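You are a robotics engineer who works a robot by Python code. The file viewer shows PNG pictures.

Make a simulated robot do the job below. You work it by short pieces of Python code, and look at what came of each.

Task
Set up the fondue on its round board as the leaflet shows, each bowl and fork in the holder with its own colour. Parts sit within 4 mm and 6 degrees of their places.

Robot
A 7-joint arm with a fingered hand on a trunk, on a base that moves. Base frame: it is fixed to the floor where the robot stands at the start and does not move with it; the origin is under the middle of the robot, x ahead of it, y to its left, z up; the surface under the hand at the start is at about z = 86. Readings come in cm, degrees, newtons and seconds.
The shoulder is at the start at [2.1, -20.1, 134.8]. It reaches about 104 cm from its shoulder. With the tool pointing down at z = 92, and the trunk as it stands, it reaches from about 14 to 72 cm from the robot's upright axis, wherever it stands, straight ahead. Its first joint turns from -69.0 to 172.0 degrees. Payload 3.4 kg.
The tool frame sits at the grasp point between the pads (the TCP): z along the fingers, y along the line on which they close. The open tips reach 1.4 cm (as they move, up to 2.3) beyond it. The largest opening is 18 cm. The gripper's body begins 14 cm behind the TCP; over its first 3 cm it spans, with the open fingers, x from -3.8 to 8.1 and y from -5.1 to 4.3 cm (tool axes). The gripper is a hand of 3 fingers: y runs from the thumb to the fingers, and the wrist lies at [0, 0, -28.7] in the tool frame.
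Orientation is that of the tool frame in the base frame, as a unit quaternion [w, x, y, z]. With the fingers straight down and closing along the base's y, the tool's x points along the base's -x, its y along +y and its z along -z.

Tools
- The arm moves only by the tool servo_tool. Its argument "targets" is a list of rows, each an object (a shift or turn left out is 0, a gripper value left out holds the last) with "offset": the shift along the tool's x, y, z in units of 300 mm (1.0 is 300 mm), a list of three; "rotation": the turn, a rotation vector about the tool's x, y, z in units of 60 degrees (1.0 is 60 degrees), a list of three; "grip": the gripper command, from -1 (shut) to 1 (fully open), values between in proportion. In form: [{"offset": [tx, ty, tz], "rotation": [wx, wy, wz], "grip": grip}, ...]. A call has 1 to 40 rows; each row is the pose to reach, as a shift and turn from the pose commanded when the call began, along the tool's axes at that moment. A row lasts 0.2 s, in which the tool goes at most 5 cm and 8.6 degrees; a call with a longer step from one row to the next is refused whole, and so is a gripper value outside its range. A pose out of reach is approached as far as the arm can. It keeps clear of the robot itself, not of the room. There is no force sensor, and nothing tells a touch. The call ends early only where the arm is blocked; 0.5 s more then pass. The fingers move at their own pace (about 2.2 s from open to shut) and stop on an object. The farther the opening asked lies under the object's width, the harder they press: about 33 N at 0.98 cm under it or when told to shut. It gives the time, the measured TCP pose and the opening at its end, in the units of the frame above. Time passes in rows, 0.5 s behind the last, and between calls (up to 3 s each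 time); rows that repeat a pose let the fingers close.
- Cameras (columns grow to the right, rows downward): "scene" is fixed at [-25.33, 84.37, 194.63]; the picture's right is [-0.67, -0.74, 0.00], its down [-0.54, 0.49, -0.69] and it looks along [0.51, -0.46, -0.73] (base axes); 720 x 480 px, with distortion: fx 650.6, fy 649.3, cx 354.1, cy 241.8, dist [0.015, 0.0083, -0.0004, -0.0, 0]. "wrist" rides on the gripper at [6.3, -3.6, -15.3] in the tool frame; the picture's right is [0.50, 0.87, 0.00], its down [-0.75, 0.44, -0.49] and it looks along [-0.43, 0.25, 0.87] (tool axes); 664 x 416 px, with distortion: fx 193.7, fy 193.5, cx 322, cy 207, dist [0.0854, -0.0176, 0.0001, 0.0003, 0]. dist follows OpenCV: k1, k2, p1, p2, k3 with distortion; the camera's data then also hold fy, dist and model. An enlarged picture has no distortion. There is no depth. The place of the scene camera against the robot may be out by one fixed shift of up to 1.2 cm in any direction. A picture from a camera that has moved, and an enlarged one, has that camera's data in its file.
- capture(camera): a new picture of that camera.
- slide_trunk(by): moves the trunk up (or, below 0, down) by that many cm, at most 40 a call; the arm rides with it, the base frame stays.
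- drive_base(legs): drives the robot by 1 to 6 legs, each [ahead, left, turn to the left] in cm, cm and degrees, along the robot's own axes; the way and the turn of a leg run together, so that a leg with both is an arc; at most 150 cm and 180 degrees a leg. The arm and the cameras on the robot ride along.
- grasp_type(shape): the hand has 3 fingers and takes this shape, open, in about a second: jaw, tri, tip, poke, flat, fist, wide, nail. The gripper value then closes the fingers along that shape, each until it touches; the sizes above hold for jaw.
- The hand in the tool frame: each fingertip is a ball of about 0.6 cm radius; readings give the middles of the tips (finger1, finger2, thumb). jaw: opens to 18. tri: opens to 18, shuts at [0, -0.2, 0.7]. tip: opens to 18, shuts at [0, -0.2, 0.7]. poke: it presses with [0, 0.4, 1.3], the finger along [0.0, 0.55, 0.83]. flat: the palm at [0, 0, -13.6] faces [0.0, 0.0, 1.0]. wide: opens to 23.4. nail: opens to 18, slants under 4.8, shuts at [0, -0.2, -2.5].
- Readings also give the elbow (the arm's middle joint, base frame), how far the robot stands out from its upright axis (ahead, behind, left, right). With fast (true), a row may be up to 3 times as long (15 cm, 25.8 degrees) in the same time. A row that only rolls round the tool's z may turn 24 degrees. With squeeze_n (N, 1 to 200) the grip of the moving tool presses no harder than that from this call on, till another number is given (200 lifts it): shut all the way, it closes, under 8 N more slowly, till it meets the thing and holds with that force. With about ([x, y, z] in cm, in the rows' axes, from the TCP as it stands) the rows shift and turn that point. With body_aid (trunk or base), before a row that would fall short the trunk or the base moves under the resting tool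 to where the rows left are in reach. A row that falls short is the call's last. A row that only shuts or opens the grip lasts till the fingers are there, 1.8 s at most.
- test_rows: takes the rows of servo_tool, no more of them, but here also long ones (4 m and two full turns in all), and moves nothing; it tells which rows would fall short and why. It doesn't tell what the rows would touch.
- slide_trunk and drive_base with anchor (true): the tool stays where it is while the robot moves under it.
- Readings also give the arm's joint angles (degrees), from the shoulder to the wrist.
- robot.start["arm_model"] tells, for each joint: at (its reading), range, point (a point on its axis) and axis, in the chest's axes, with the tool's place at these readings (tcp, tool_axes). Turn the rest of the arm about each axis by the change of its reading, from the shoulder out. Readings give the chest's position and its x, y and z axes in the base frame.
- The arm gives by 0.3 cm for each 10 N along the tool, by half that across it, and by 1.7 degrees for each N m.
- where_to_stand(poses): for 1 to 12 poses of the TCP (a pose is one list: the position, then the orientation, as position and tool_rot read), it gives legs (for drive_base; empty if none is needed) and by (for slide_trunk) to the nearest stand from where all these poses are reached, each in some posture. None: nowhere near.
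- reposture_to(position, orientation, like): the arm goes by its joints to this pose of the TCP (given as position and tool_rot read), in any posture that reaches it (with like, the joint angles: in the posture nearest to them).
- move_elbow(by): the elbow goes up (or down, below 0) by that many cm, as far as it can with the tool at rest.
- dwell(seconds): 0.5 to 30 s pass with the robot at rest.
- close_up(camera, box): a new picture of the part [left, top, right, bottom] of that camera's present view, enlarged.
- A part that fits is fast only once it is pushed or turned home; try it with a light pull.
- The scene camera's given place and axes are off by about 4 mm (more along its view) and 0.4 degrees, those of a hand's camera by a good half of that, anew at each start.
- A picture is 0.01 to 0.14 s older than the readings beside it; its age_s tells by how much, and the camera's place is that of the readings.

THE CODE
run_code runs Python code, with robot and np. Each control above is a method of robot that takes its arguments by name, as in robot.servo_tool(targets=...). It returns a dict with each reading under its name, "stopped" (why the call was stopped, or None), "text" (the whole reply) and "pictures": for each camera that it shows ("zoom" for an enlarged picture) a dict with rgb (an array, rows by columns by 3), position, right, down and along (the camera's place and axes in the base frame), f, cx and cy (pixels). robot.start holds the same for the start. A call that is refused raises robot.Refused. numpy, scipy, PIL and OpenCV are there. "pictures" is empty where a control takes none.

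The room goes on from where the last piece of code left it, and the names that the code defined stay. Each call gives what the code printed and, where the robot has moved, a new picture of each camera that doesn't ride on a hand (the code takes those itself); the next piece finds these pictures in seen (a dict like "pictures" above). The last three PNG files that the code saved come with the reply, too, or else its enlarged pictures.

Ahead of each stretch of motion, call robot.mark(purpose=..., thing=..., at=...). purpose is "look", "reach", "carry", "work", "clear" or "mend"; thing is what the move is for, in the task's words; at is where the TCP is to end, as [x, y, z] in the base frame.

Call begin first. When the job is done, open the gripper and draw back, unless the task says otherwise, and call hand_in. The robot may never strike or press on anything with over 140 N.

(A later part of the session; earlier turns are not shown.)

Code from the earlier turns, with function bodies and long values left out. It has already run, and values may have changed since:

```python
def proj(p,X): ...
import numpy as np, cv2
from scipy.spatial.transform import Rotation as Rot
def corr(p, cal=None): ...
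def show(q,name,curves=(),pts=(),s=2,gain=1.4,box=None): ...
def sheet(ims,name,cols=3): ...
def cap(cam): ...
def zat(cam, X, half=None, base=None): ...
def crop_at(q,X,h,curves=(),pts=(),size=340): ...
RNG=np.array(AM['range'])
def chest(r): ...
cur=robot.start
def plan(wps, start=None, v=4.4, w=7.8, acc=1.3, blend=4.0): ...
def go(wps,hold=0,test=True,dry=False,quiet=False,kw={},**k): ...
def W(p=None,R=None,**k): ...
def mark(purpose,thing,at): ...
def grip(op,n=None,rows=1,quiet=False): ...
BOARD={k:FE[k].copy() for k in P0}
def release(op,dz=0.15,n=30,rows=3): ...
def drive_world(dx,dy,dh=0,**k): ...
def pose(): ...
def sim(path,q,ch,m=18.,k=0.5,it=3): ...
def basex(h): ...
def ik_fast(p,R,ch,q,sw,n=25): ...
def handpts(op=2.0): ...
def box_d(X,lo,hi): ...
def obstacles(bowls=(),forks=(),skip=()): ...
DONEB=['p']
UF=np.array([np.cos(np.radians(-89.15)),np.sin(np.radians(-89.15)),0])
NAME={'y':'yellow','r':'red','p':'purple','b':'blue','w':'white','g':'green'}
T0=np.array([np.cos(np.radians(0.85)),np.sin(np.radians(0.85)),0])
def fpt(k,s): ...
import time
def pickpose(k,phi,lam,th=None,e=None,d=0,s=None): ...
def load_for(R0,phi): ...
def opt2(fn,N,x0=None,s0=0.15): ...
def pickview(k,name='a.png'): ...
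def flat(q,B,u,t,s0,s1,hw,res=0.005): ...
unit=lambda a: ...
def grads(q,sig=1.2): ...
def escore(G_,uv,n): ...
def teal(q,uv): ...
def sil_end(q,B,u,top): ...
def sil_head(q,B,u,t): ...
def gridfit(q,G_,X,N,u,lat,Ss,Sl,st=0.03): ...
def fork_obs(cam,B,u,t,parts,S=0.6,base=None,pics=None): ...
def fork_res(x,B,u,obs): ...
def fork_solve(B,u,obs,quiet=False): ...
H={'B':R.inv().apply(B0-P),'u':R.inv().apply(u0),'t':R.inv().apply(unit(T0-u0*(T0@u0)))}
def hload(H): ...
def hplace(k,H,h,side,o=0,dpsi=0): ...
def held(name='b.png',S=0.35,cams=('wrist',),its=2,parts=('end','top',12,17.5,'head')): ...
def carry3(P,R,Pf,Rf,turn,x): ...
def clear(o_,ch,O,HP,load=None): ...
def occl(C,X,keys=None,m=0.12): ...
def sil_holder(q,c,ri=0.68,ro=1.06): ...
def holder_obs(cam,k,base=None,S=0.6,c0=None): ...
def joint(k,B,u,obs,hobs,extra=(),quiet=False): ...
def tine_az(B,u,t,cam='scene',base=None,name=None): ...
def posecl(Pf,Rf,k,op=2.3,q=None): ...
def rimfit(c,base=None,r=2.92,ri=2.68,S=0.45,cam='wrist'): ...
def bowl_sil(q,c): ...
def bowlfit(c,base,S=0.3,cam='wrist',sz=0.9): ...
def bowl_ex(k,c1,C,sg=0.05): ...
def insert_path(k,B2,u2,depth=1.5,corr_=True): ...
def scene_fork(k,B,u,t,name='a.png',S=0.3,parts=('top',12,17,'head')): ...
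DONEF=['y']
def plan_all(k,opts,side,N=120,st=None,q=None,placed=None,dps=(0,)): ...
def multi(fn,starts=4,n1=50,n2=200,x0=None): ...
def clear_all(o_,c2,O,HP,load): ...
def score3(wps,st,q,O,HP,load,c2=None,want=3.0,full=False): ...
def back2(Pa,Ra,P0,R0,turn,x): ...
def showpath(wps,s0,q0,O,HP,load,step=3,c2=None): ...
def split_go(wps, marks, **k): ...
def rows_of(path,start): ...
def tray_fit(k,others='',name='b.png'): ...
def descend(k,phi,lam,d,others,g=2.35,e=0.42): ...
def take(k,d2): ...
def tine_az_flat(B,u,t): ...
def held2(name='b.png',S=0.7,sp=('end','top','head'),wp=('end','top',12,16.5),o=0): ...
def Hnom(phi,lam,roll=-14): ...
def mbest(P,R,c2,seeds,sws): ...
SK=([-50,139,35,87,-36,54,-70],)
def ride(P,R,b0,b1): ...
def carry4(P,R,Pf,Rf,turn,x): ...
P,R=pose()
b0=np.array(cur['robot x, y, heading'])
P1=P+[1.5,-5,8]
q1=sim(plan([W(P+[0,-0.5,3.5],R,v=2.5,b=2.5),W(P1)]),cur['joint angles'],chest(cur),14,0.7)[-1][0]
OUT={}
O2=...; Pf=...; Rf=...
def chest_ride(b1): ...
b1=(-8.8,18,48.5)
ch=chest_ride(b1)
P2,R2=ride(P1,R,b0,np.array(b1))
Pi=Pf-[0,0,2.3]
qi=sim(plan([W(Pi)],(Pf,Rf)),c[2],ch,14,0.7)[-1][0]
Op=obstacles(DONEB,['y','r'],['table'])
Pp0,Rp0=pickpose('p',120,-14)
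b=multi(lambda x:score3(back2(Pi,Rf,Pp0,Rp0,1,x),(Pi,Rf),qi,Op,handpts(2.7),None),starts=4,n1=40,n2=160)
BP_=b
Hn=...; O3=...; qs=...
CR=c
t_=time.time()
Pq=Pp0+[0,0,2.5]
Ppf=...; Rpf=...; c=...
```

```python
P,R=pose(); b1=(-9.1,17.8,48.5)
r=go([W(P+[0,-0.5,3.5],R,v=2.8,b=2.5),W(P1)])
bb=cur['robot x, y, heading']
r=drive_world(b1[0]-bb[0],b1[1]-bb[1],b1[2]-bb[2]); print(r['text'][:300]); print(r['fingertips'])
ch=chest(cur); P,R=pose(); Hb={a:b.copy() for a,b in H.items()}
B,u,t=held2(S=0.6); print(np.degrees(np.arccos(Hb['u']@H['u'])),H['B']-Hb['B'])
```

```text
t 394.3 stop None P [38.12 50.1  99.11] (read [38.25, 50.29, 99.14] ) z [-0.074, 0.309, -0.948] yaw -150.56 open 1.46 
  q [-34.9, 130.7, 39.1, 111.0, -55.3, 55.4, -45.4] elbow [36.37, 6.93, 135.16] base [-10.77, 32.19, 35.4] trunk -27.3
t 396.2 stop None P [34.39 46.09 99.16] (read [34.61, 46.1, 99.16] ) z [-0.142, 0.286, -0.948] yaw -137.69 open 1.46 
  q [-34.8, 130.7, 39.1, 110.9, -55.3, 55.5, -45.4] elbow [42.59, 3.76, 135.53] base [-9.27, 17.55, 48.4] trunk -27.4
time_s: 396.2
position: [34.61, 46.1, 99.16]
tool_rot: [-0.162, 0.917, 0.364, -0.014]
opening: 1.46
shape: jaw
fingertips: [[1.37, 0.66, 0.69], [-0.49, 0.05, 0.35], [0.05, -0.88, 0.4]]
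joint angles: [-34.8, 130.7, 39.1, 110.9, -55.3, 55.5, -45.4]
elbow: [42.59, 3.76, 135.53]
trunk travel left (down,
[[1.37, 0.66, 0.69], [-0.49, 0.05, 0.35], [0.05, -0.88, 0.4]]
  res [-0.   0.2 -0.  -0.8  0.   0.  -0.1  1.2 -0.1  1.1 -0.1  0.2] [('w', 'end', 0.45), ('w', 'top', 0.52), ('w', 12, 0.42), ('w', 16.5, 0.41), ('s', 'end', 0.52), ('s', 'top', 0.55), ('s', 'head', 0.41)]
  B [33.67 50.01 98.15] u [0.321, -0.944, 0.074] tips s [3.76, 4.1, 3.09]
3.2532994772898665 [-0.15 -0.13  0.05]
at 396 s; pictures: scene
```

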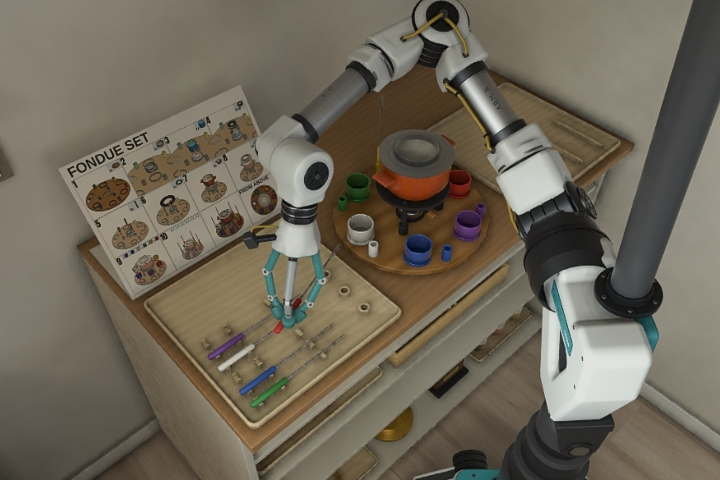

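```python
P,R=pose(); Pf,Rf=hplace('r',H,1.1,-1,dpsi=-2); O2=obstacles(DONEB,DONEF,['hr'])
c=opt2(lambda x:score3(carry4(P,R,Pf,Rf,-1,x),(P,R),cur['joint angles'],O2,handpts(1.5),hload(H),full=True,want=3.3),260,x0=CR[3],s0=0.07); print(c)
wps=carry4(P,R,Pf,Rf,-1,c[3]); showpath(wps,(P,R),cur['joint angles'],O2,handpts(1.5),hload(H),step=4)
if c[1] and c[1][0][0]>-0.4 and c[1][2]>=5:
    r=go(wps)
    if r: print(r['fingertips']); w=cap('wrist'); show(w,'a.png',s=1.6)
```

```text
(0.03802125987507843, ((0.09, 'forky', 18, 3.4), 12, 7, 9, 34, 549, 81), array([  72.25,  118.3 , -120.22,   60.88,    0.61,  103.11,   17.54]), array([ -0.36,   0.36,   3.66, -19.38,   0.25,   0.65,   1.21, -17.17,  -1.01,  -2.91, 110.82,   7.02,   7.25,  19.85]))
0 [34.5 45.5 99.4] [-0.13  0.28 -0.95] [-34. 130.  38. 111. -56.  57. -45.] [ 43.   3. 135.] [('handles', 10.0), ('table', 10.3)]
4 [ 36.7  35.7 103.2] [-0.02  0.08 -1.  ] [-18. 129.  29. 114. -56.  72. -23.] [ 39.  -2. 139.] [('handles', 10.5), ('pot', 10.5)]
8 [ 39.3  23.8 107.9] [-0.   -0.2  -0.98] [ -5. 129.  18. 113. -55.  91.  -5.] [ 36.  -6. 141.] [('handles', 5.0), ('pot', 5.4)]
12 [ 44.4  12.1 111.7] [-0.11 -0.26 -0.96] [ 14. 123.  -1. 104. -58. 106.   4.] [ 33. -13. 138.] [('collar', 3.5), ('pot', 3.9)]
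16 [ 53.    0.5 114.2] [-0.17  0.03 -0.98] [ 37. 122. -28.  83. -57. 107.   2.] [ 29. -20. 135.] [('forky', 3.4), ('pot', 6.2)]
20 [ 56.4  -7.1 112.3] [-0.23  0.33 -0.92] [ 45. 121. -49.  66. -46. 107.   5.] [ 28. -22. 132.] [('forky', 5.0), ('pot', 5.1)]
24 [ 54.2 -10.1 106.2] [-0.31  0.64 -0.71] [ 56. 119. -78.  61. -26. 107.  13.] [ 27. -24. 127.] [('handles', 3.4), ('pot', 4.8)]
28 [ 51.6 -12.7  99.8] [-0.22  0.87 -0.45] [  68.  120. -109.   61.   -5.  104.   19.] [ 25. -26. 123.] [('bowlr', 3.0), ('handles', 3.7)]
32 [ 51.  -13.3  95.8] [-0.17  0.91 -0.39] [  72.  118. -120.   61.    1.  103.   18.] [ 25. -27. 121.] [('bowlr', 2.8), ('table', 4.3)]
t 404.0 stop None P [ 51.21 -13.16  96.05] (read [51.24, -13.32, 96.06] ) z [-0.172, 0.906, -0.386] yaw 21.07 open 1.45 
  q [70.8, 120.0, -117.6, 64.1, -0.3, 101.4, 18.2] elbow [24.74, -27.12, 122.3] base [-9.31, 17.57, 48.4] trunk -27.4
[[1.31, 0.71, 0.71], [-0.51, 0.13, 0.45], [-0.06, -0.77, 0.52]]
at 404 s; pictures: scene, a.png
```

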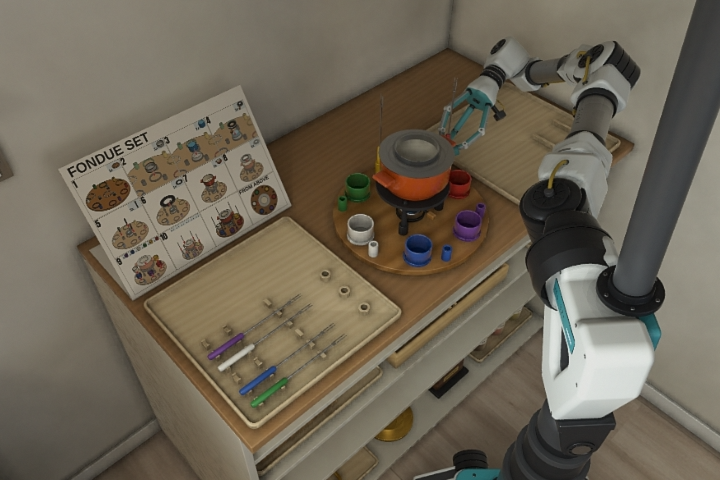

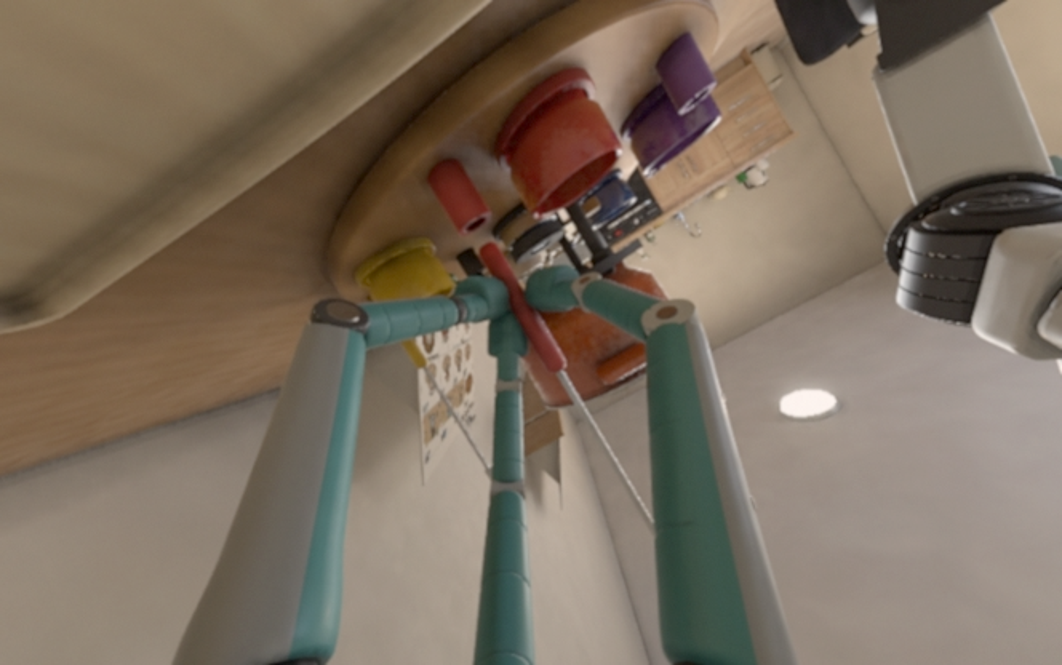

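```python
def hover(k,bowls='',sp=('top',12,17,'head'),wp=('end','top',12,15.5),scene_holder=False,holders='',S=0.6):
    w=cap('wrist'); s_=cap('scene'); P,R=pose(); c=BOARD['h'+k][:3]; ims=[]
    hw,i1=holder_obs('wrist',k,w,S=0.7); hobs=[hw]; ims.append(i1); X=c-hw[2]; o=hw[3]*(X@hw[3])-X; ex=[]
    if scene_holder: hs,i2=holder_obs('scene',k,s_,S=0.15); hobs.append(hs); ims.append(i2)
    for j in bowls:
        c0=np.r_[BOARD['r'+j][:2],91.52]; c1,sc,im=bowlfit(c0+o,w,S=0.4,sz=0.5); print('  bowl',j,c1-c0,round(sc,2)); ims.append(im); ex.append(bowl_ex(j,c1,w['position'],0.06))
    for j in holders:
        h2,i2=holder_obs('wrist',j,w,S=0.5,c0=BOARD['h'+j][:3]+o); ims.append(i2); ex.append(('wrist',h2[2],h2[3],BOARD['h'+j][:3],0.05))
    sheet(ims,'a.png',5)
    B=P+R.apply(H['B'])-o; u=R.apply(H['u']); t=R.apply(H['t']); pics={}
    for it,S_ in enumerate((S,0.6*S,0.15)):
        ow,iw=fork_obs('wrist',B+o,u,t,list(wp),S_,w,pics); os_,is_=fork_obs('scene',B,u,t,list(sp),S_,s_,pics)
        B,u,o=joint(k,B,u,ow+os_,hobs,ex,quiet=it<2); t=unit(t-u*(t@u))
    sheet(iw+is_,'b.png',5); Hb=H['u'].copy()
    if 'head' in sp: t=tine_az(B,u,t,base=s_)
    H.update(B=R.inv().apply(B+o-P),u=R.inv().apply(u),t=R.inv().apply(t)); print('  turned in hand',np.degrees(np.arccos(Hb@H['u'])).round(1),H,[round(float((np.array(x)-H['B'])@H['u']),2) for x in cur['fingertips']])
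    return B,u,t,o
B2,u2,t2,o2=hover('r',bowls='r',holders='p',sp=(17,'head'))
q=corr(zat('scene',B2+10*u2,half=55)); show(q,'c.png',s=1.3,pts=[proj(q,[B2+s*u2 for s in range(23)])])
```

```text
holder wrist shift [0.01 0.06 0.19] score 0.34 seen 1.0
  bowl r [-0.01  0.18  0.23] 0.45
  holder wrist shift [-0.03  0.03  0.16] score 0.49 seen 1.0
  end - holder [0.16 0.28 1.14] sd [0.02 0.14 0.04] u [0.014, -0.037, 0.999] tilt 2.26 wrist off [0.01 0.02 0.2 ] scene off [ 0.01 -0.    0.01]
  end - holder [0.15 0.31 1.15] sd [0.02 0.14 0.04] u [0.015, -0.038, 0.999] tilt 2.33 wrist off [0.01 0.02 0.2 ] scene off [ 0.01 -0.    0.01]
  res [-0.2  0.   1.6  0.  -0.2 -0.3 -0.1  0.2 -0.5  0.  -0.  -0.5 -1.   0.3  0.7] ['wend', 'wtop', 'w12', 'w15.5', 's17', 'shead']
  end - holder [0.15 0.31 1.15] sd [0.02 0.14 0.04] u [0.015, -0.038, 0.999] tilt 2.33 wrist off [0.01 0.02 0.2 ] scene off [ 0.01 -0.    0.01]
  tines az 0.8 score 0.35
  turned in hand 2.5 {'B': array([ 2.01, -2.77,  2.3 ]), 'u': array([-0.39,  0.82, -0.42]), 't': array([0.86, 0.49, 0.15])} [3.79, 4.14, 3.2]
at 404 s; pictures: a.png, b.png, c.png
```

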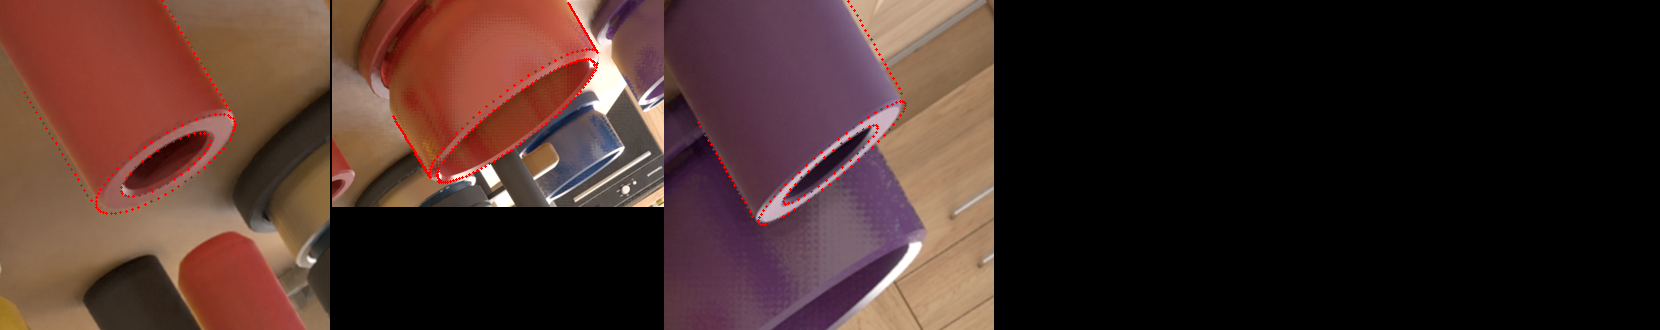

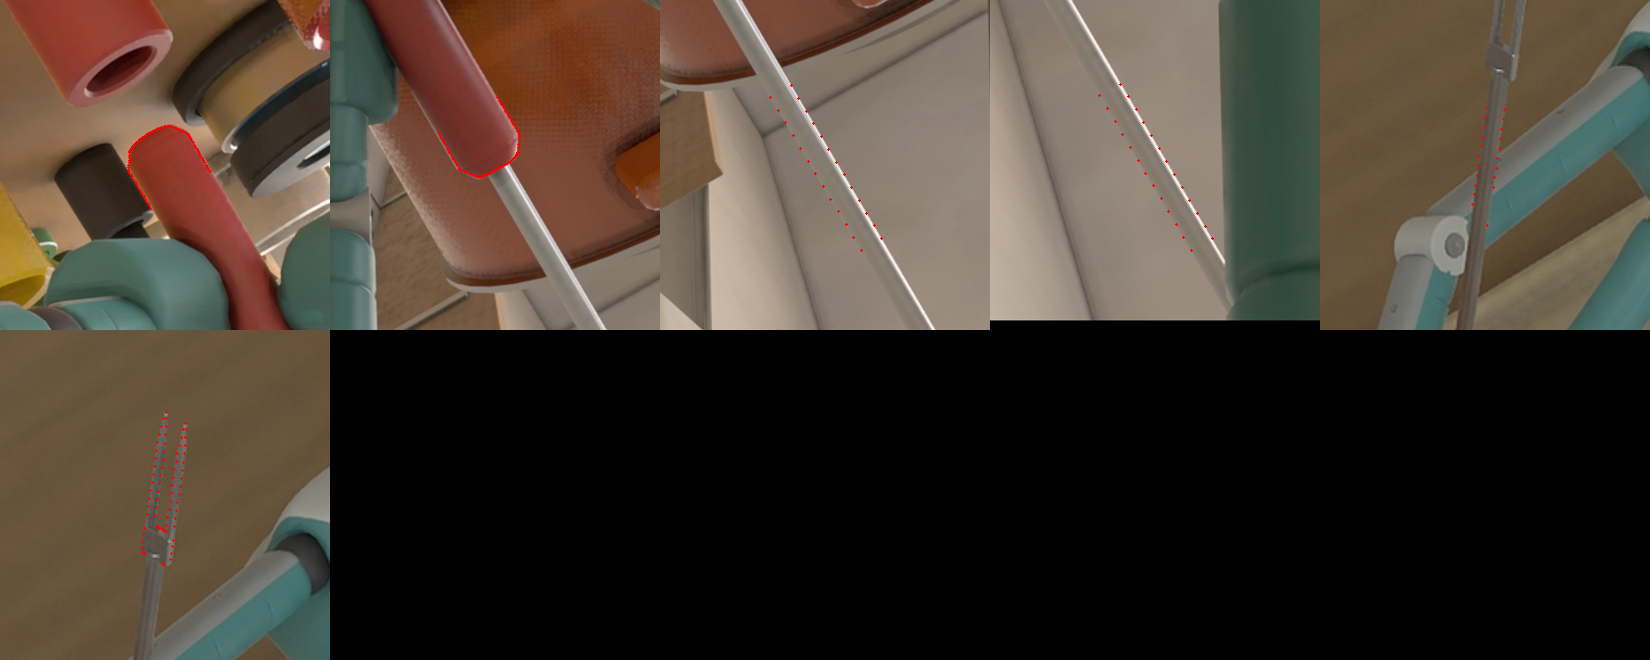

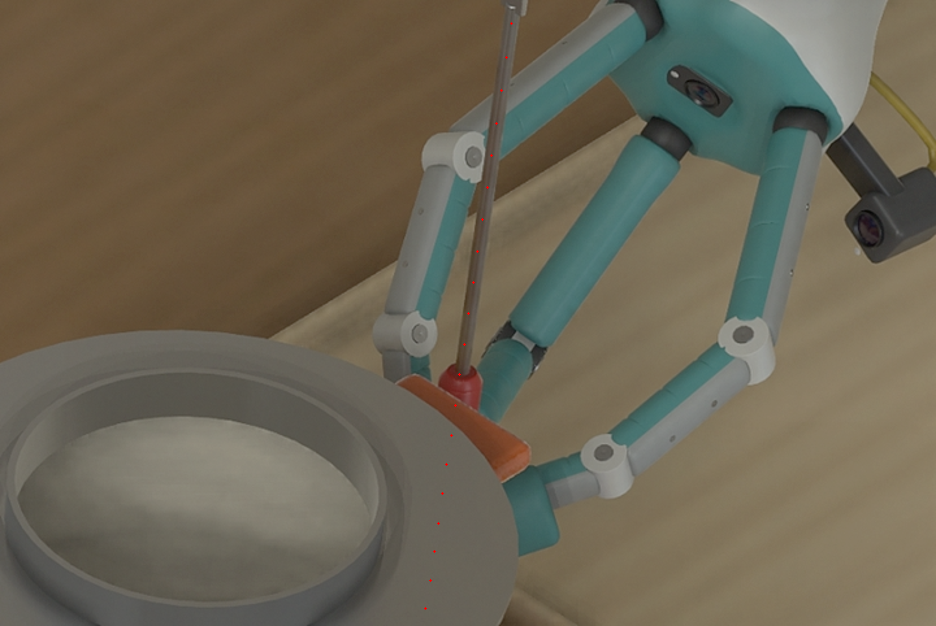

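```python
B2,u2,t2,o2=hover('r',bowls='ry',holders='p',sp=('top',10.2,13,17,'head'),wp=('end','top',10,15.5),S=0.25)
```

```text
holder wrist shift [0.01 0.06 0.19] score 0.34 seen 1.0
  bowl r [-0.01  0.16  0.24] 0.45
  bowl y [0.14 0.89 0.14] 0.26
  holder wrist shift [-0.03  0.03  0.16] score 0.49 seen 1.0
  end - holder [0.15 0.23 1.16] sd [0.02 0.13 0.04] u [0.015, -0.034, 0.999] tilt 2.14 wrist off [0.   0.05 0.2 ] scene off [ 0.   -0.01  0.01]
  end - holder [0.15 0.23 1.16] sd [0.02 0.13 0.04] u [0.015, -0.034, 0.999] tilt 2.14 wrist off [0.   0.06 0.2 ] scene off [ 0.   -0.01  0.01]
  res [-0.2 -0.1  1.1  0.2 -0.1 -0.4 -0.3 -0.3  0.   0.1  0.1  0.1 -0.4 -0.3  0.2 -0.4 -1.1  1.6 -1.6  0.7  0.7] ['wend', 'wtop', 'w10', 'w15.5', 'stop', 's10.2', 's13', 's17', 'shead']
  end - holder [0.15 0.24 1.16] sd [0.02 0.13 0.04] u [0.015, -0.035, 0.999] tilt 2.17 wrist off [0.   0.06 0.2 ] scene off [ 0.   -0.01  0.01]
  tines az 0.9 score 0.35
  turned in hand 0.2 {'B': array([ 2.02, -2.77,  2.27]), 'u': array([-0.39,  0.82, -0.42]), 't': array([0.86, 0.49, 0.15])} [3.78, 4.14, 3.19]
at 404 s; pictures: a.png, b.png
```

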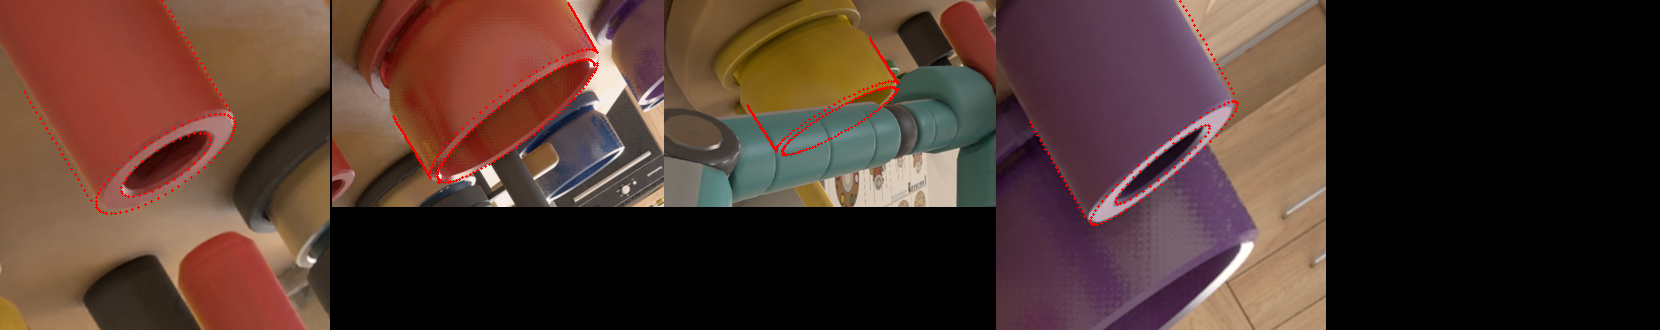

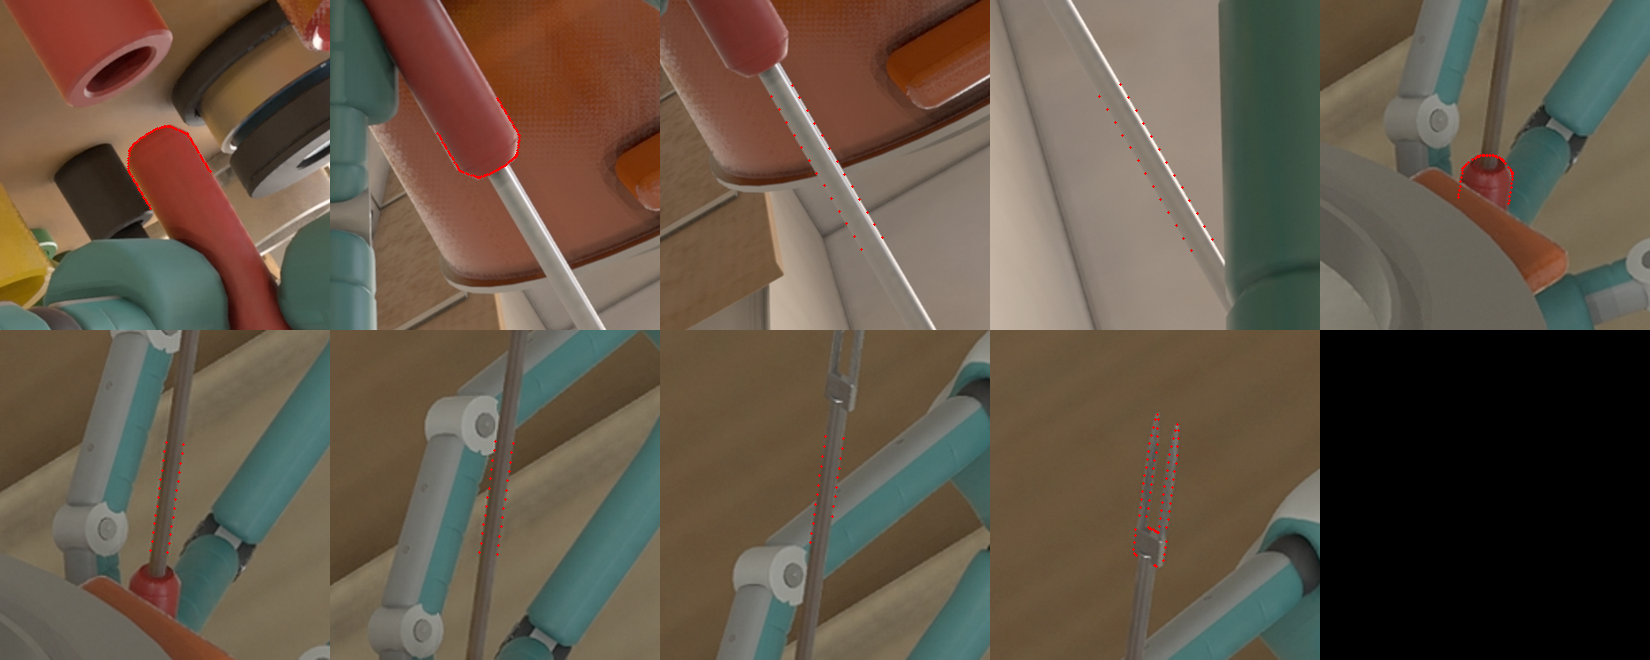

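```python
def insert(k,B2,u2,t2,o2,depth=1.6,sp=(12,17,'head'),dpsi=0):
    P,R=pose(); c=BOARD['h'+k][:3]; Rf=Rot.from_euler('z',dpsi,degrees=True)*Rot.from_rotvec(np.cross(u2,[0,0,1]))*R; Bw=P+R.apply(H['B'])
    h=B2[2]-c[2]; Pa=Bw+np.r_[c[:2]-B2[:2],0]-Rf.apply(H['B'])
    wps=[W(Pa-[0,0,max(h-0.55,0)],Rf,v=1.0,b=0.2),W(Pa-[0,0,h+depth],Rf,v=0.65)]
    print(posecl(wps[-1]['p']-o2,Rf,k)); r=go(wps)
    if not r: return
    print(wps[-1]['p'],r['fingertips']); t3=Rot.from_euler('z',dpsi,degrees=True).apply(unit(t2*[1,1,0]))
    scene_fork(k,c-[0,0,depth],np.array([0,0,1.]),t3,parts=sp); held('b.png',S=0.3,parts=('top',10,15.5)); return t3
t3=insert('r',B2,u2,t2,o2)
show(corr(zat('wrist',BOARD['hr'][:3]+o2+[0,0,1.5],half=80)),'c.png',s=1.2)
```

```text
([('hr', 0.2), ('bowlr', 2.07), ('table', 2.73), ('bowly', 5.01), ('pot', 6.63)], array([  73.,  118., -122.,   62.,   -0.,  100.,   15.]), 0.0)
t 405.6 stop None P [ 51.05 -13.13  93.18] (read [51.06, -13.4, 93.29] ) z [-0.167, 0.892, -0.42] yaw 22.05 open 1.45 
  q [71.5, 119.3, -120.4, 64.6, -0.9, 98.4, 15.5] elbow [24.67, -27.01, 122.16] base [-9.31, 17.57, 48.4] trunk -27.4
[ 51.   -13.26  93.32] [[1.31, 0.71, 0.71], [-0.51, 0.13, 0.45], [-0.06, -0.77, 0.52]]
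   12 lat -0.09 up  0.43
   17 lat -0.1 up  0.41
   head lat -0.12 up 0.11 0.32
  res [ 0.2  0.  -0.4  0.1] [('w', 'top', 0.55), ('w', 10, 0.63), ('w', 15.5, 0.4)]
  in hand: B moved [ 0.05  0.02 -0.04] turned 0.6 | B [ 50.28 -12.66  89.17] u [0.007, -0.008, 1.0] roll [] tips s [3.77, 4.13, 3.19]
at 406 s; pictures: scene, a.png, b.png, c.png
```

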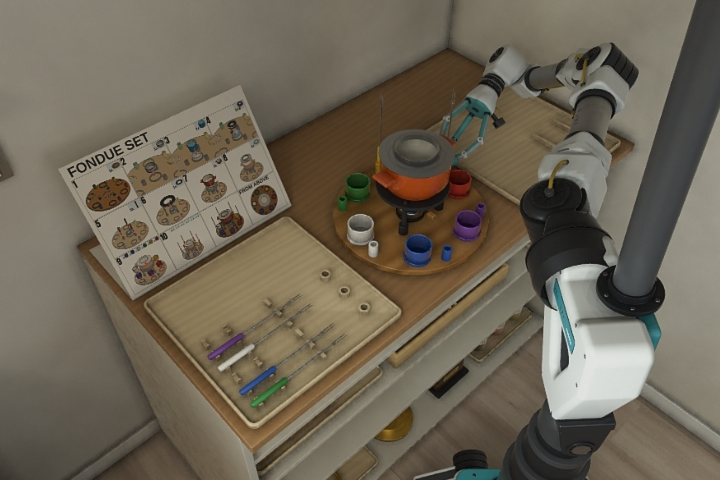

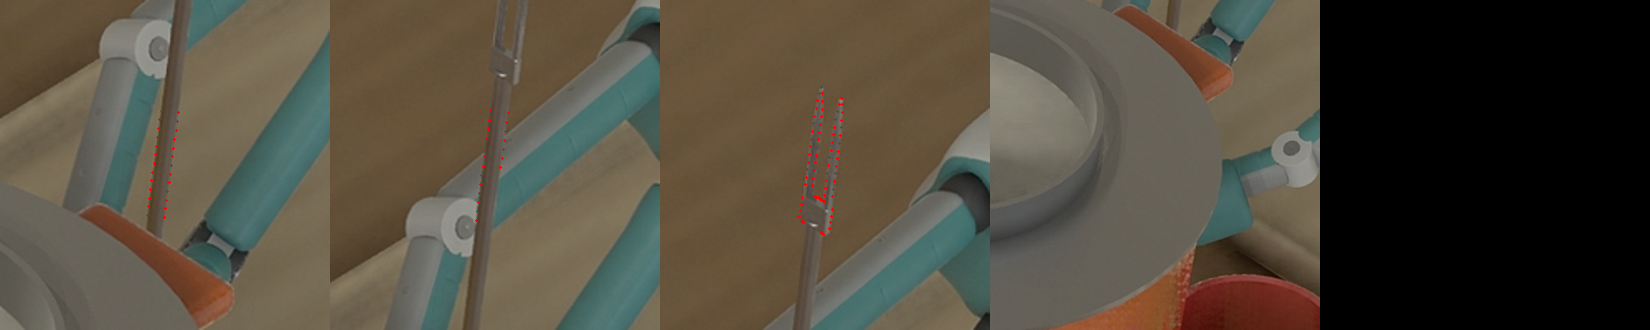

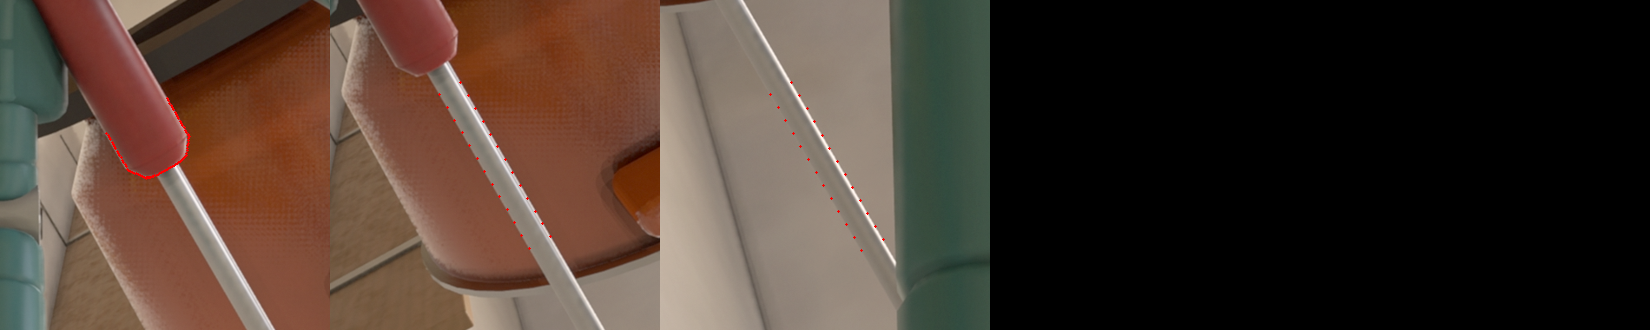

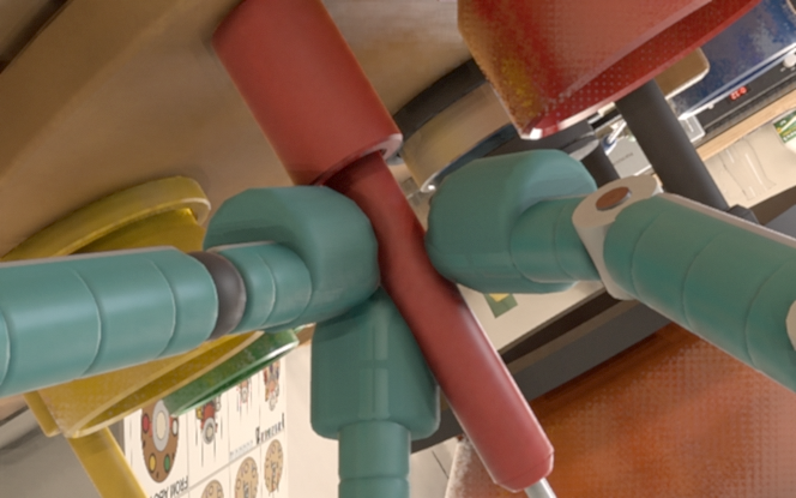

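```python
def letgo(k,t3,sp=(12,17,'head')):
    P,R=pose(); mark('clear',NAME[k]+' fork',P+[0,0,0.3]); r=release(2.5,0.3); c=BOARD['h'+k][:3]; Z=np.array([0,0,1.])
    os_=scene_fork(k,c-[0,0,3.1],Z,t3,S=0.7,parts=sp); tine_az(c-[0,0,3.1],Z,t3)
    show(corr(zat('wrist',c+[0,0,3],half=110)),'b.png',s=1.2)
letgo('r',t3); DONEF=['y','r']
```

```text
t 407.4 stop None P [ 51.02 -13.21  93.55] (read [50.99, -13.33, 93.51] ) z [-0.165, 0.892, -0.421] yaw 21.92 open 2.48 
  q [71.2, 119.6, -119.8, 64.9, -1.0, 98.4, 15.8] elbow [24.61, -27.13, 122.06] base [-9.31, 17.57, 48.4] trunk -27.4
   12 lat 0.0 up  0.33
   17 lat 0.0 up  0.41
   head lat 0.02 up -0.03 0.3
  tines az -2.3 score 0.32
at 407 s; pictures: scene, a.png, b.png
```

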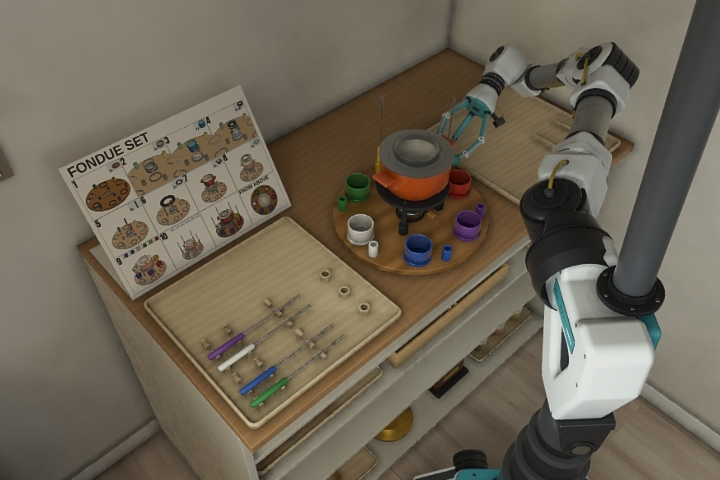

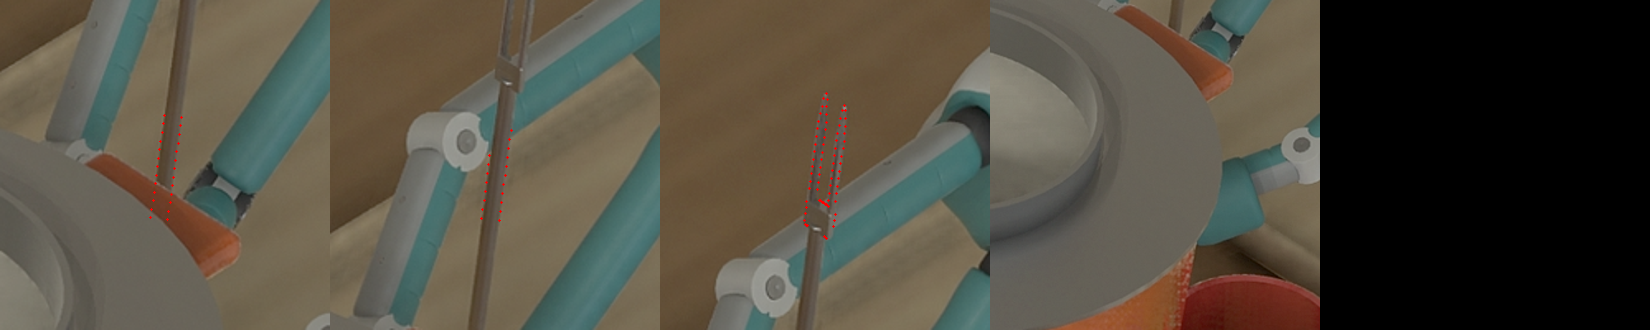

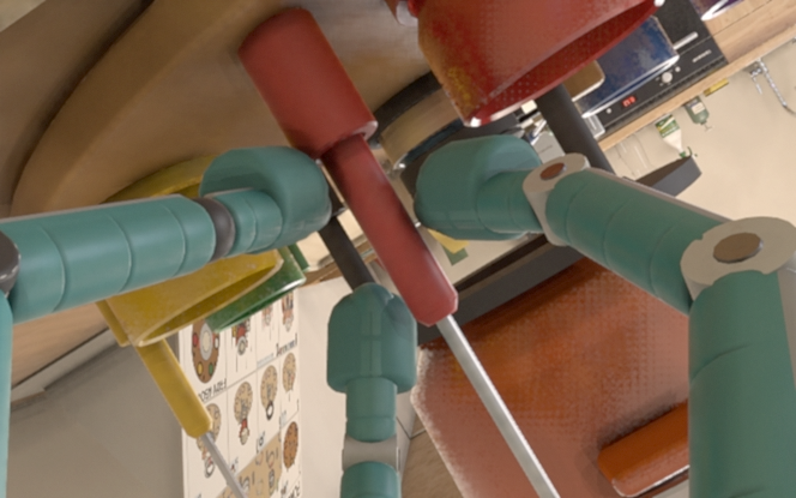

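```python
HR={a:b.copy() for a,b in H.items()}; ch=chest(cur); st=pose(); t_=time.time()
Op=obstacles(DONEB,DONEF,['table']); Op['table']=lambda X:box_d(X,[26,-60,0],[92,65,87.0])
Pp0,Rp0=pickpose('p',120,-14)
b=multi(lambda x:score3(back2(st[0],st[1],Pp0,Rp0,1,x),st,cur['joint angles'],Op,handpts(2.7),None),starts=4,n1=40,n2=200,x0=BP_[3])
b=opt2(lambda x:score3(back2(st[0],st[1],Pp0,Rp0,1,x),st,cur['joint angles'],Op,handpts(2.7),None,full=True,want=3.3),200,x0=b[3],s0=0.08); print(b,time.time()-t_); BP_=b
showpath(back2(st[0],st[1],Pp0,Rp0,1,b[3]),st,cur['joint angles'],Op,handpts(2.7),None)
```

```text
(-0.6140701069789409, ((0.12, 'forkr', 8, 3.3), 8, 7, 9, 35, 599, 99), array([-55.75, 138.8 ,  39.31,  83.61, -40.03,  52.39, -55.87]), array([  0.19,   0.08,  18.38, -30.  ,   0.56,   0.9 ,   8.61, -22.44,   2.23,   5.56, 112.44,   5.36,   0.59,  17.03])) 85.58006429672241
0 [ 51.1 -13.9  94. ] [-0.17  0.89 -0.42] [  72.  118. -121.   61.    0.  101.   16.] [ 26. -27. 121.] [('forkr', 0.0), ('hr', 1.1)]
3 [ 52.1 -16.9  97.3] [-0.19  0.86 -0.47] [  69.  116. -117.   52.   -2.  108.   13.] [ 27. -26. 122.] [('forkr', 2.2), ('hr', 5.5)]
6 [ 53.9 -17.  101.9] [-0.22  0.71 -0.67] [ 58. 119. -95.  53. -17. 106.   5.] [ 27. -25. 126.] [('forkr', 3.0), ('handles', 8.1)]
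9 [ 55.7 -16.9 106.6] [-0.17  0.52 -0.84] [ 50. 124. -77.  58. -29. 102.  -5.] [ 25. -24. 131.] [('forkr', 3.5), ('handles', 9.4)]
12 [ 56.5 -13.8 110.3] [-0.08  0.33 -0.94] [ 47. 131. -64.  70. -38.  94. -11.] [ 23. -23. 135.] [('forky', 3.5), ('forkr', 3.5)]
15 [ 54.5  -1.2 111.2] [-0.08  0.21 -0.98] [ 40. 132. -47.  87. -44.  89. -10.] [ 24. -21. 138.] [('forky', 3.7), ('collar', 3.7)]
18 [ 52.3  11.6 111.7] [-0.04  0.08 -1.  ] [ 24. 131. -24.  97. -47.  85.  -8.] [ 28. -16. 140.] [('pot', 5.3), ('collar', 5.8)]
21 [ 50.1  24.4 111.9] [ 0.04 -0.02 -1.  ] [  2. 137.   0.  98. -47.  80. -10.] [ 32.  -6. 144.] [('handles', 12.1), ('pot', 13.4)]
24 [ 48.1  36.1 108. ] [ 0.03  0.06 -1.  ] [-15. 138.  17.  96. -47.  73. -19.] [ 37.   1. 143.] [('table', 14.5), ('pot', 21.0)]
27 [ 46.3  46.5 100.5] [-0.11  0.23 -0.97] [-35. 136.  29.  92. -44.  61. -38.] [ 42.   6. 137.] [('table', 7.6), ('collar', 17.6)]
30 [44.9 53.7 94.7] [-0.23  0.31 -0.92] [-51. 137.  39.  84. -39.  56. -56.] [ 45.  11. 131.] [('table', 2.7), ('collar', 15.2)]
33 [44.1 54.9 90.8] [-0.23  0.31 -0.92] [-56. 139.  39.  84. -40.  52. -56.] [ 45.  13. 129.] [('table', 2.1), ('collar', 15.0)]
at 407 s; pictures: none, as the robot has not moved
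```

```python
def mbest2(P,R,c2,seeds,sws):
    best=(-99,None,None)
    for sw in sws:
        for seed in seeds:
            q,e=ik_fast(P,R,c2,seed,sw,n=25)
            if e<0.05:
                m=np.minimum(q-RNG[:,0],RNG[:,1]-q)[:6].min()
                if q[5]>0 and m>best[0]: best=(round(m),sw,q.round(0))
    return best
SL=([-50,130,60,100,-100,90,-60],[-20,120,0,100,-100,90,60]); res=[]; t_=time.time()
for y in (36,42,48,54):
    for h in (20,35,48.4,60):
        for dx in (1,7):
            x=basex(h)-dx; c2=chest_ride((x,y,h)); row=[]
            for k in 'gwb':
                bb=(-99,)
                for lam in (-13,-4,4):
                    P0,R0=pickpose(k,120,lam); Pf,Rf=hplace(k,Hnom(120,lam),-1.5,1)
                    a=mbest2(P0,R0,c2,SK,(115,130,145)); b=mbest2(Pf,Rf,c2,SL,(125,140,155,170))
                    if min(a[0],b[0])>bb[0]: bb=(min(a[0],b[0]),lam,a[:2],b[:2])
                row.append(bb)
            res.append((min(r_[0] for r_ in row),round(x,1),y,h,row))
res.sort(key=lambda a:-a[0])
for a in res[:12]: print(a)
print(time.time()-t_)
```

```text
(11, -13.4, 54, 35, [(16, -13, (19, 115), (16, 140)), (11, -4, (29, 115), (11, 140)), (12, -13, (24, 115), (12, 155))])
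(11, -14.5, 54, 48.4, [(15, -13, (15, 115), (24, 155)), (19, -13, (33, 115), (19, 155)), (11, -13, (21, 115), (11, 170))])
(10, -14.5, 36, 48.4, [(14, 4, (15, 115), (14, 140)), (10, -4, (31, 115), (10, 140)), (11, -13, (30, 115), (11, 155))])
(10, -14.5, 42, 48.4, [(16, -13, (20, 115), (16, 155)), (10, -4, (31, 115), (10, 140)), (10, -13, (26, 115), (10, 155))])
(10, -13.4, 48, 35, [(16, -4, (16, 115), (16, 140)), (10, -4, (30, 115), (10, 140)), (12, -13, (27, 115), (12, 155))])
(10, -14.5, 48, 48.4, [(17, -13, (17, 115), (21, 155)), (15, 4, (21, 115), (15, 155)), (10, -13, (22, 115), (10, 170))])
(10, -14.0, 54, 60, [(11, -13, (11, 115), (28, 155)), (22, -13, (24, 115), (22, 155)), (10, -13, (17, 115), (10, 170))])
(9, -13.4, 42, 35, [(15, 4, (15, 115), (15, 140)), (9, 4, (21, 115), (9, 140)), (10, -13, (21, 115), (10, 140))])
(8, -10.1, 54, 20, [(10, -4, (15, 115), (10, 140)), (9, 4, (21, 115), (9, 140)), (8, -13, (20, 115), (8, 140))])
(7, -14.0, 36, 60, [(19, -13, (19, 115), (22, 155)), (14, -13, (35, 115), (14, 155)), (7, -13, (24, 115), (7, 140))])
(7, -14.0, 48, 60, [(12, -13, (12, 115), (27, 155)), (21, -13, (29, 115), (21, 155)), (7, -13, (18, 115), (7, 170))])
(6, -14.0, 42, 60, [(15, -13, (15, 115), (24, 155)), (18, -13, (31, 115), (18, 155)), (6, -13, (20, 115), (6, 170))])
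22.31534218788147
at 407 s; pictures: none, as the robot has not moved
```

```python
wps=back2(st[0],st[1],Pp0,Rp0,1,BP_[3]); mark('reach','purple fork',Pp0)
r=go(wps)
if r: print(r['fingertips']); d=tray_fit('p','w'); w=cap('wrist'); show(w,'a.png',s=1.3); t=tine_az_flat(fpt('p',-0.08),UF,T0); print(t)
```

```text
t 415.1 stop None P [43.64 54.67 90.88] (read [43.73, 54.79, 90.86] ) z [-0.239, 0.302, -0.923] yaw -150.67 open 2.72 
  q [-53.8, 139.2, 37.8, 85.6, -39.5, 51.5, -55.0] elbow [45.02, 12.4, 129.75] base [-9.3, 17.58, 48.4] trunk -27.4
[[1.78, 1.04, 0.74], [-1.69, 1.07, 0.66], [-0.01, -1.98, 0.68]]
shift [-0.15 -0.11  0.07] res [-0.01 -0.    0.03 -0.   -0.01  0.    0.01]
  roll change -12.9 [-10. -15.] [0.36 0.43]
[ 0.97  0.01 -0.22]
at 415 s; pictures: scene, b.png, a.png
```

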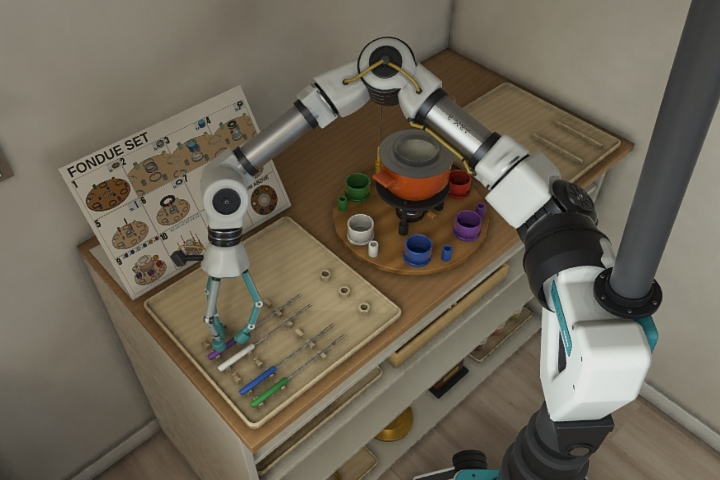

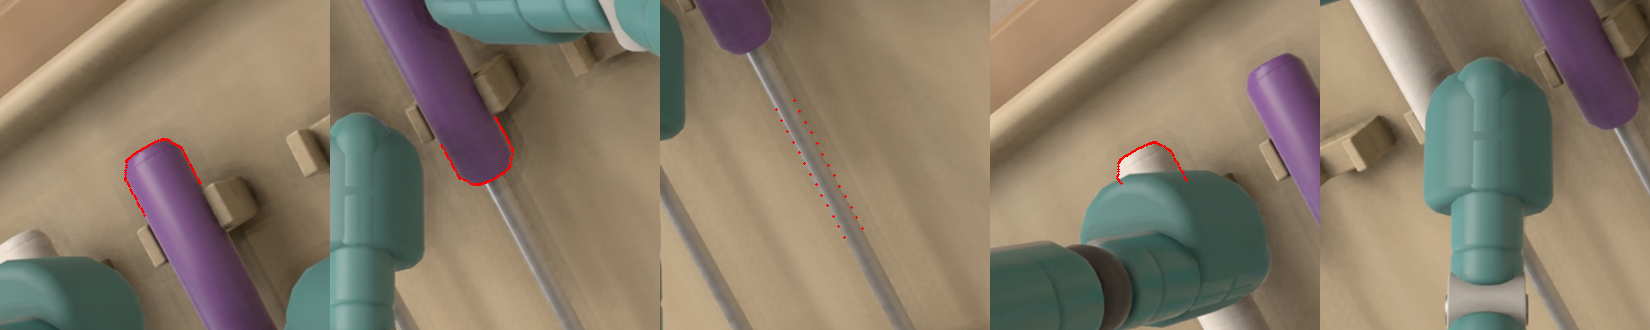

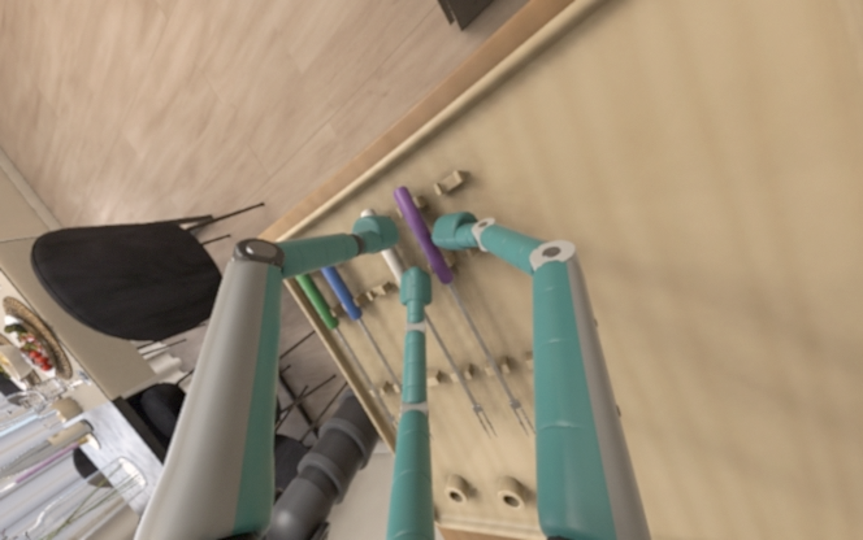

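```python
def take(k,d2,roll=-13):
    r=grip(0.9,12,rows=1); P,R=pose()
    if not 1.25<r['opening']<1.95: pickview(k); print('odd opening'); return False
    H.update(B=R.inv().apply(fpt(k,0)+d2+[0,-0.1,-0.15]-P),u=R.inv().apply(unit(UF+[0.02,0,0.05])),t=R.inv().apply(Rot.from_rotvec(np.radians(roll)*UF).apply(T0)))
    mark('carry',NAME[k]+' fork',np.r_[BOARD['h'+k][:2],93])
    r=go([W(P+[0,-0.15,2.5],v=1.1)]); print(r['fingertips'])
    B,u,t=held2(S=0.8); t=tine_az_flat(B,u,t); P,R=pose(); H['t']=R.inv().apply(t); print(H,t); return True
def pick(k,lam,d,others):
    P0,R0=descend(k,120,lam,d+[0,0.08,0],others); d2=tray_fit(k,others[:1],None); P,R=pose(); m=P-d2-(P0-d); print('miss',m)
    if abs(m[0])<0.22 and abs(m[1])<0.4 and abs(m[2])<0.25: take(k,d2)
    else: pickview(k)
    return d2
d2=pick('p',-14,d,'wbg')
```

```text
[{'floor': 0.98, 'blocks': 0.32, 'own': 0.12, 'other': 1.01}, {'floor': 0.43, 'blocks': 0.19, 'own': 0.17, 'other': 0.76}]
t 416.4 stop None P [43.6  55.56 88.73] (read [43.79, 55.68, 88.75] ) z [-0.233, 0.308, -0.922] yaw -150.71 open 2.26 
  q [-56.9, 139.7, 39.3, 84.9, -41.0, 49.6, -54.6] elbow [45.26, 13.38, 128.27] base [-9.31, 17.57, 48.4] trunk -27.4
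[43.38 55.55 88.75] [[1.63, 0.87, 0.68], [-1.6, 0.9, 0.7], [0.0, -1.88, 0.81]]
shift [-0.01 -0.01  0.04] res [ 0.01 -0.   -0.01 -0.   -0.01  0.   -0.    0.    0.01]
miss [ 0.08 -0.09 -0.  ]
t 417.3 stop None P [43.36 55.6  88.72] (read [43.66, 55.72, 88.76] ) z [-0.233, 0.308, -0.922] yaw -150.6 open 1.41 
  q [-56.9, 139.6, 39.4, 84.9, -41.0, 49.5, -54.7] elbow [45.26, 13.38, 128.27] base [-9.31, 17.57, 48.4] trunk -27.4
  tips [[1.14, 0.85, 0.64], [-0.67, 0.08, 0.51], [0.05, -1.0, 0.64]]
t 418.4 stop None P [43.62 55.63 91.08] (read [43.81, 55.64, 91.04] ) z [-0.232, 0.309, -0.923] yaw -150.7 open 1.41 
  q [-54.5, 139.5, 39.4, 85.0, -40.4, 51.7, -54.1] elbow [44.92, 13.4, 129.91] base [-9.3, 17.57, 48.4] trunk -27.4
[[1.45, 0.88, 0.68], [-0.32, 0.23, 0.41], [0.0, -0.68, 0.46]]
  res [ 0.1 -0.3 -0.1  6.4 -0.8  0.6  0.8 -0.4 -0.7  1.3  0.7  2.2] [('w', 'end', 0.36), ('w', 'top', 0.13), ('w', 12, 0.15), ('w', 16.5, 0.08), ('s', 'end', 0.39), ('s', 'top', 0.32), ('s', 'head', 0.26)]
  B [43.69 59.23 90.08] u [0.025, -0.99, 0.141] tips s [3.4, 3.85, 2.98]
  roll change -24.6 [-25.] [0.25]
{'B': array([ 1.89, -2.52,  2.02]), 'u': array([-0.47,  0.77, -0.44]), 't': array([0.69, 0.63, 0.35])} [ 0.8  -0.07 -0.6 ]
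at 418 s; pictures: scene
```

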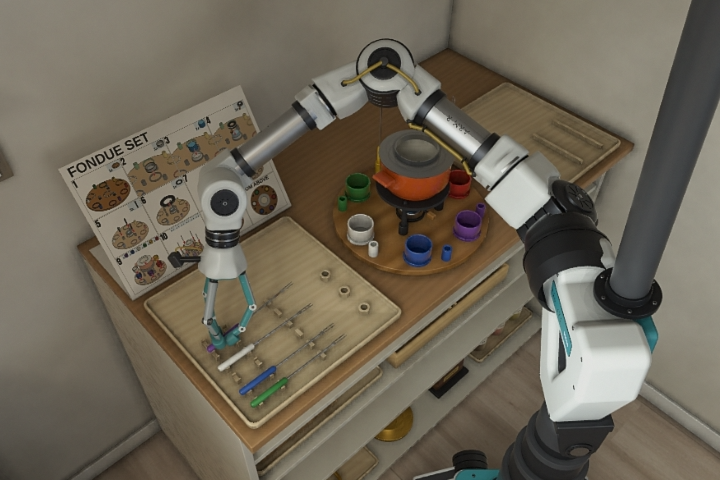

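```python
P,R=pose(); B=P+R.apply(H['B']); u=R.apply(H['u']); ims=[]
for cam,hf in (('scene',75),('wrist',200)):
    X=B+9*u; q=corr(zat(cam,X,half=hf)); ims.append(crop_at(q,X,330,pts=[proj(q,[B+t*u for t in np.arange(0,22.7,1)])],size=760))
sheet(ims,'a.png',2); show(corr(zat('wrist',B+3.6*u,half=60)),'b.png',s=1.5)
```

```text
at 418 s; pictures: a.png, b.png
```

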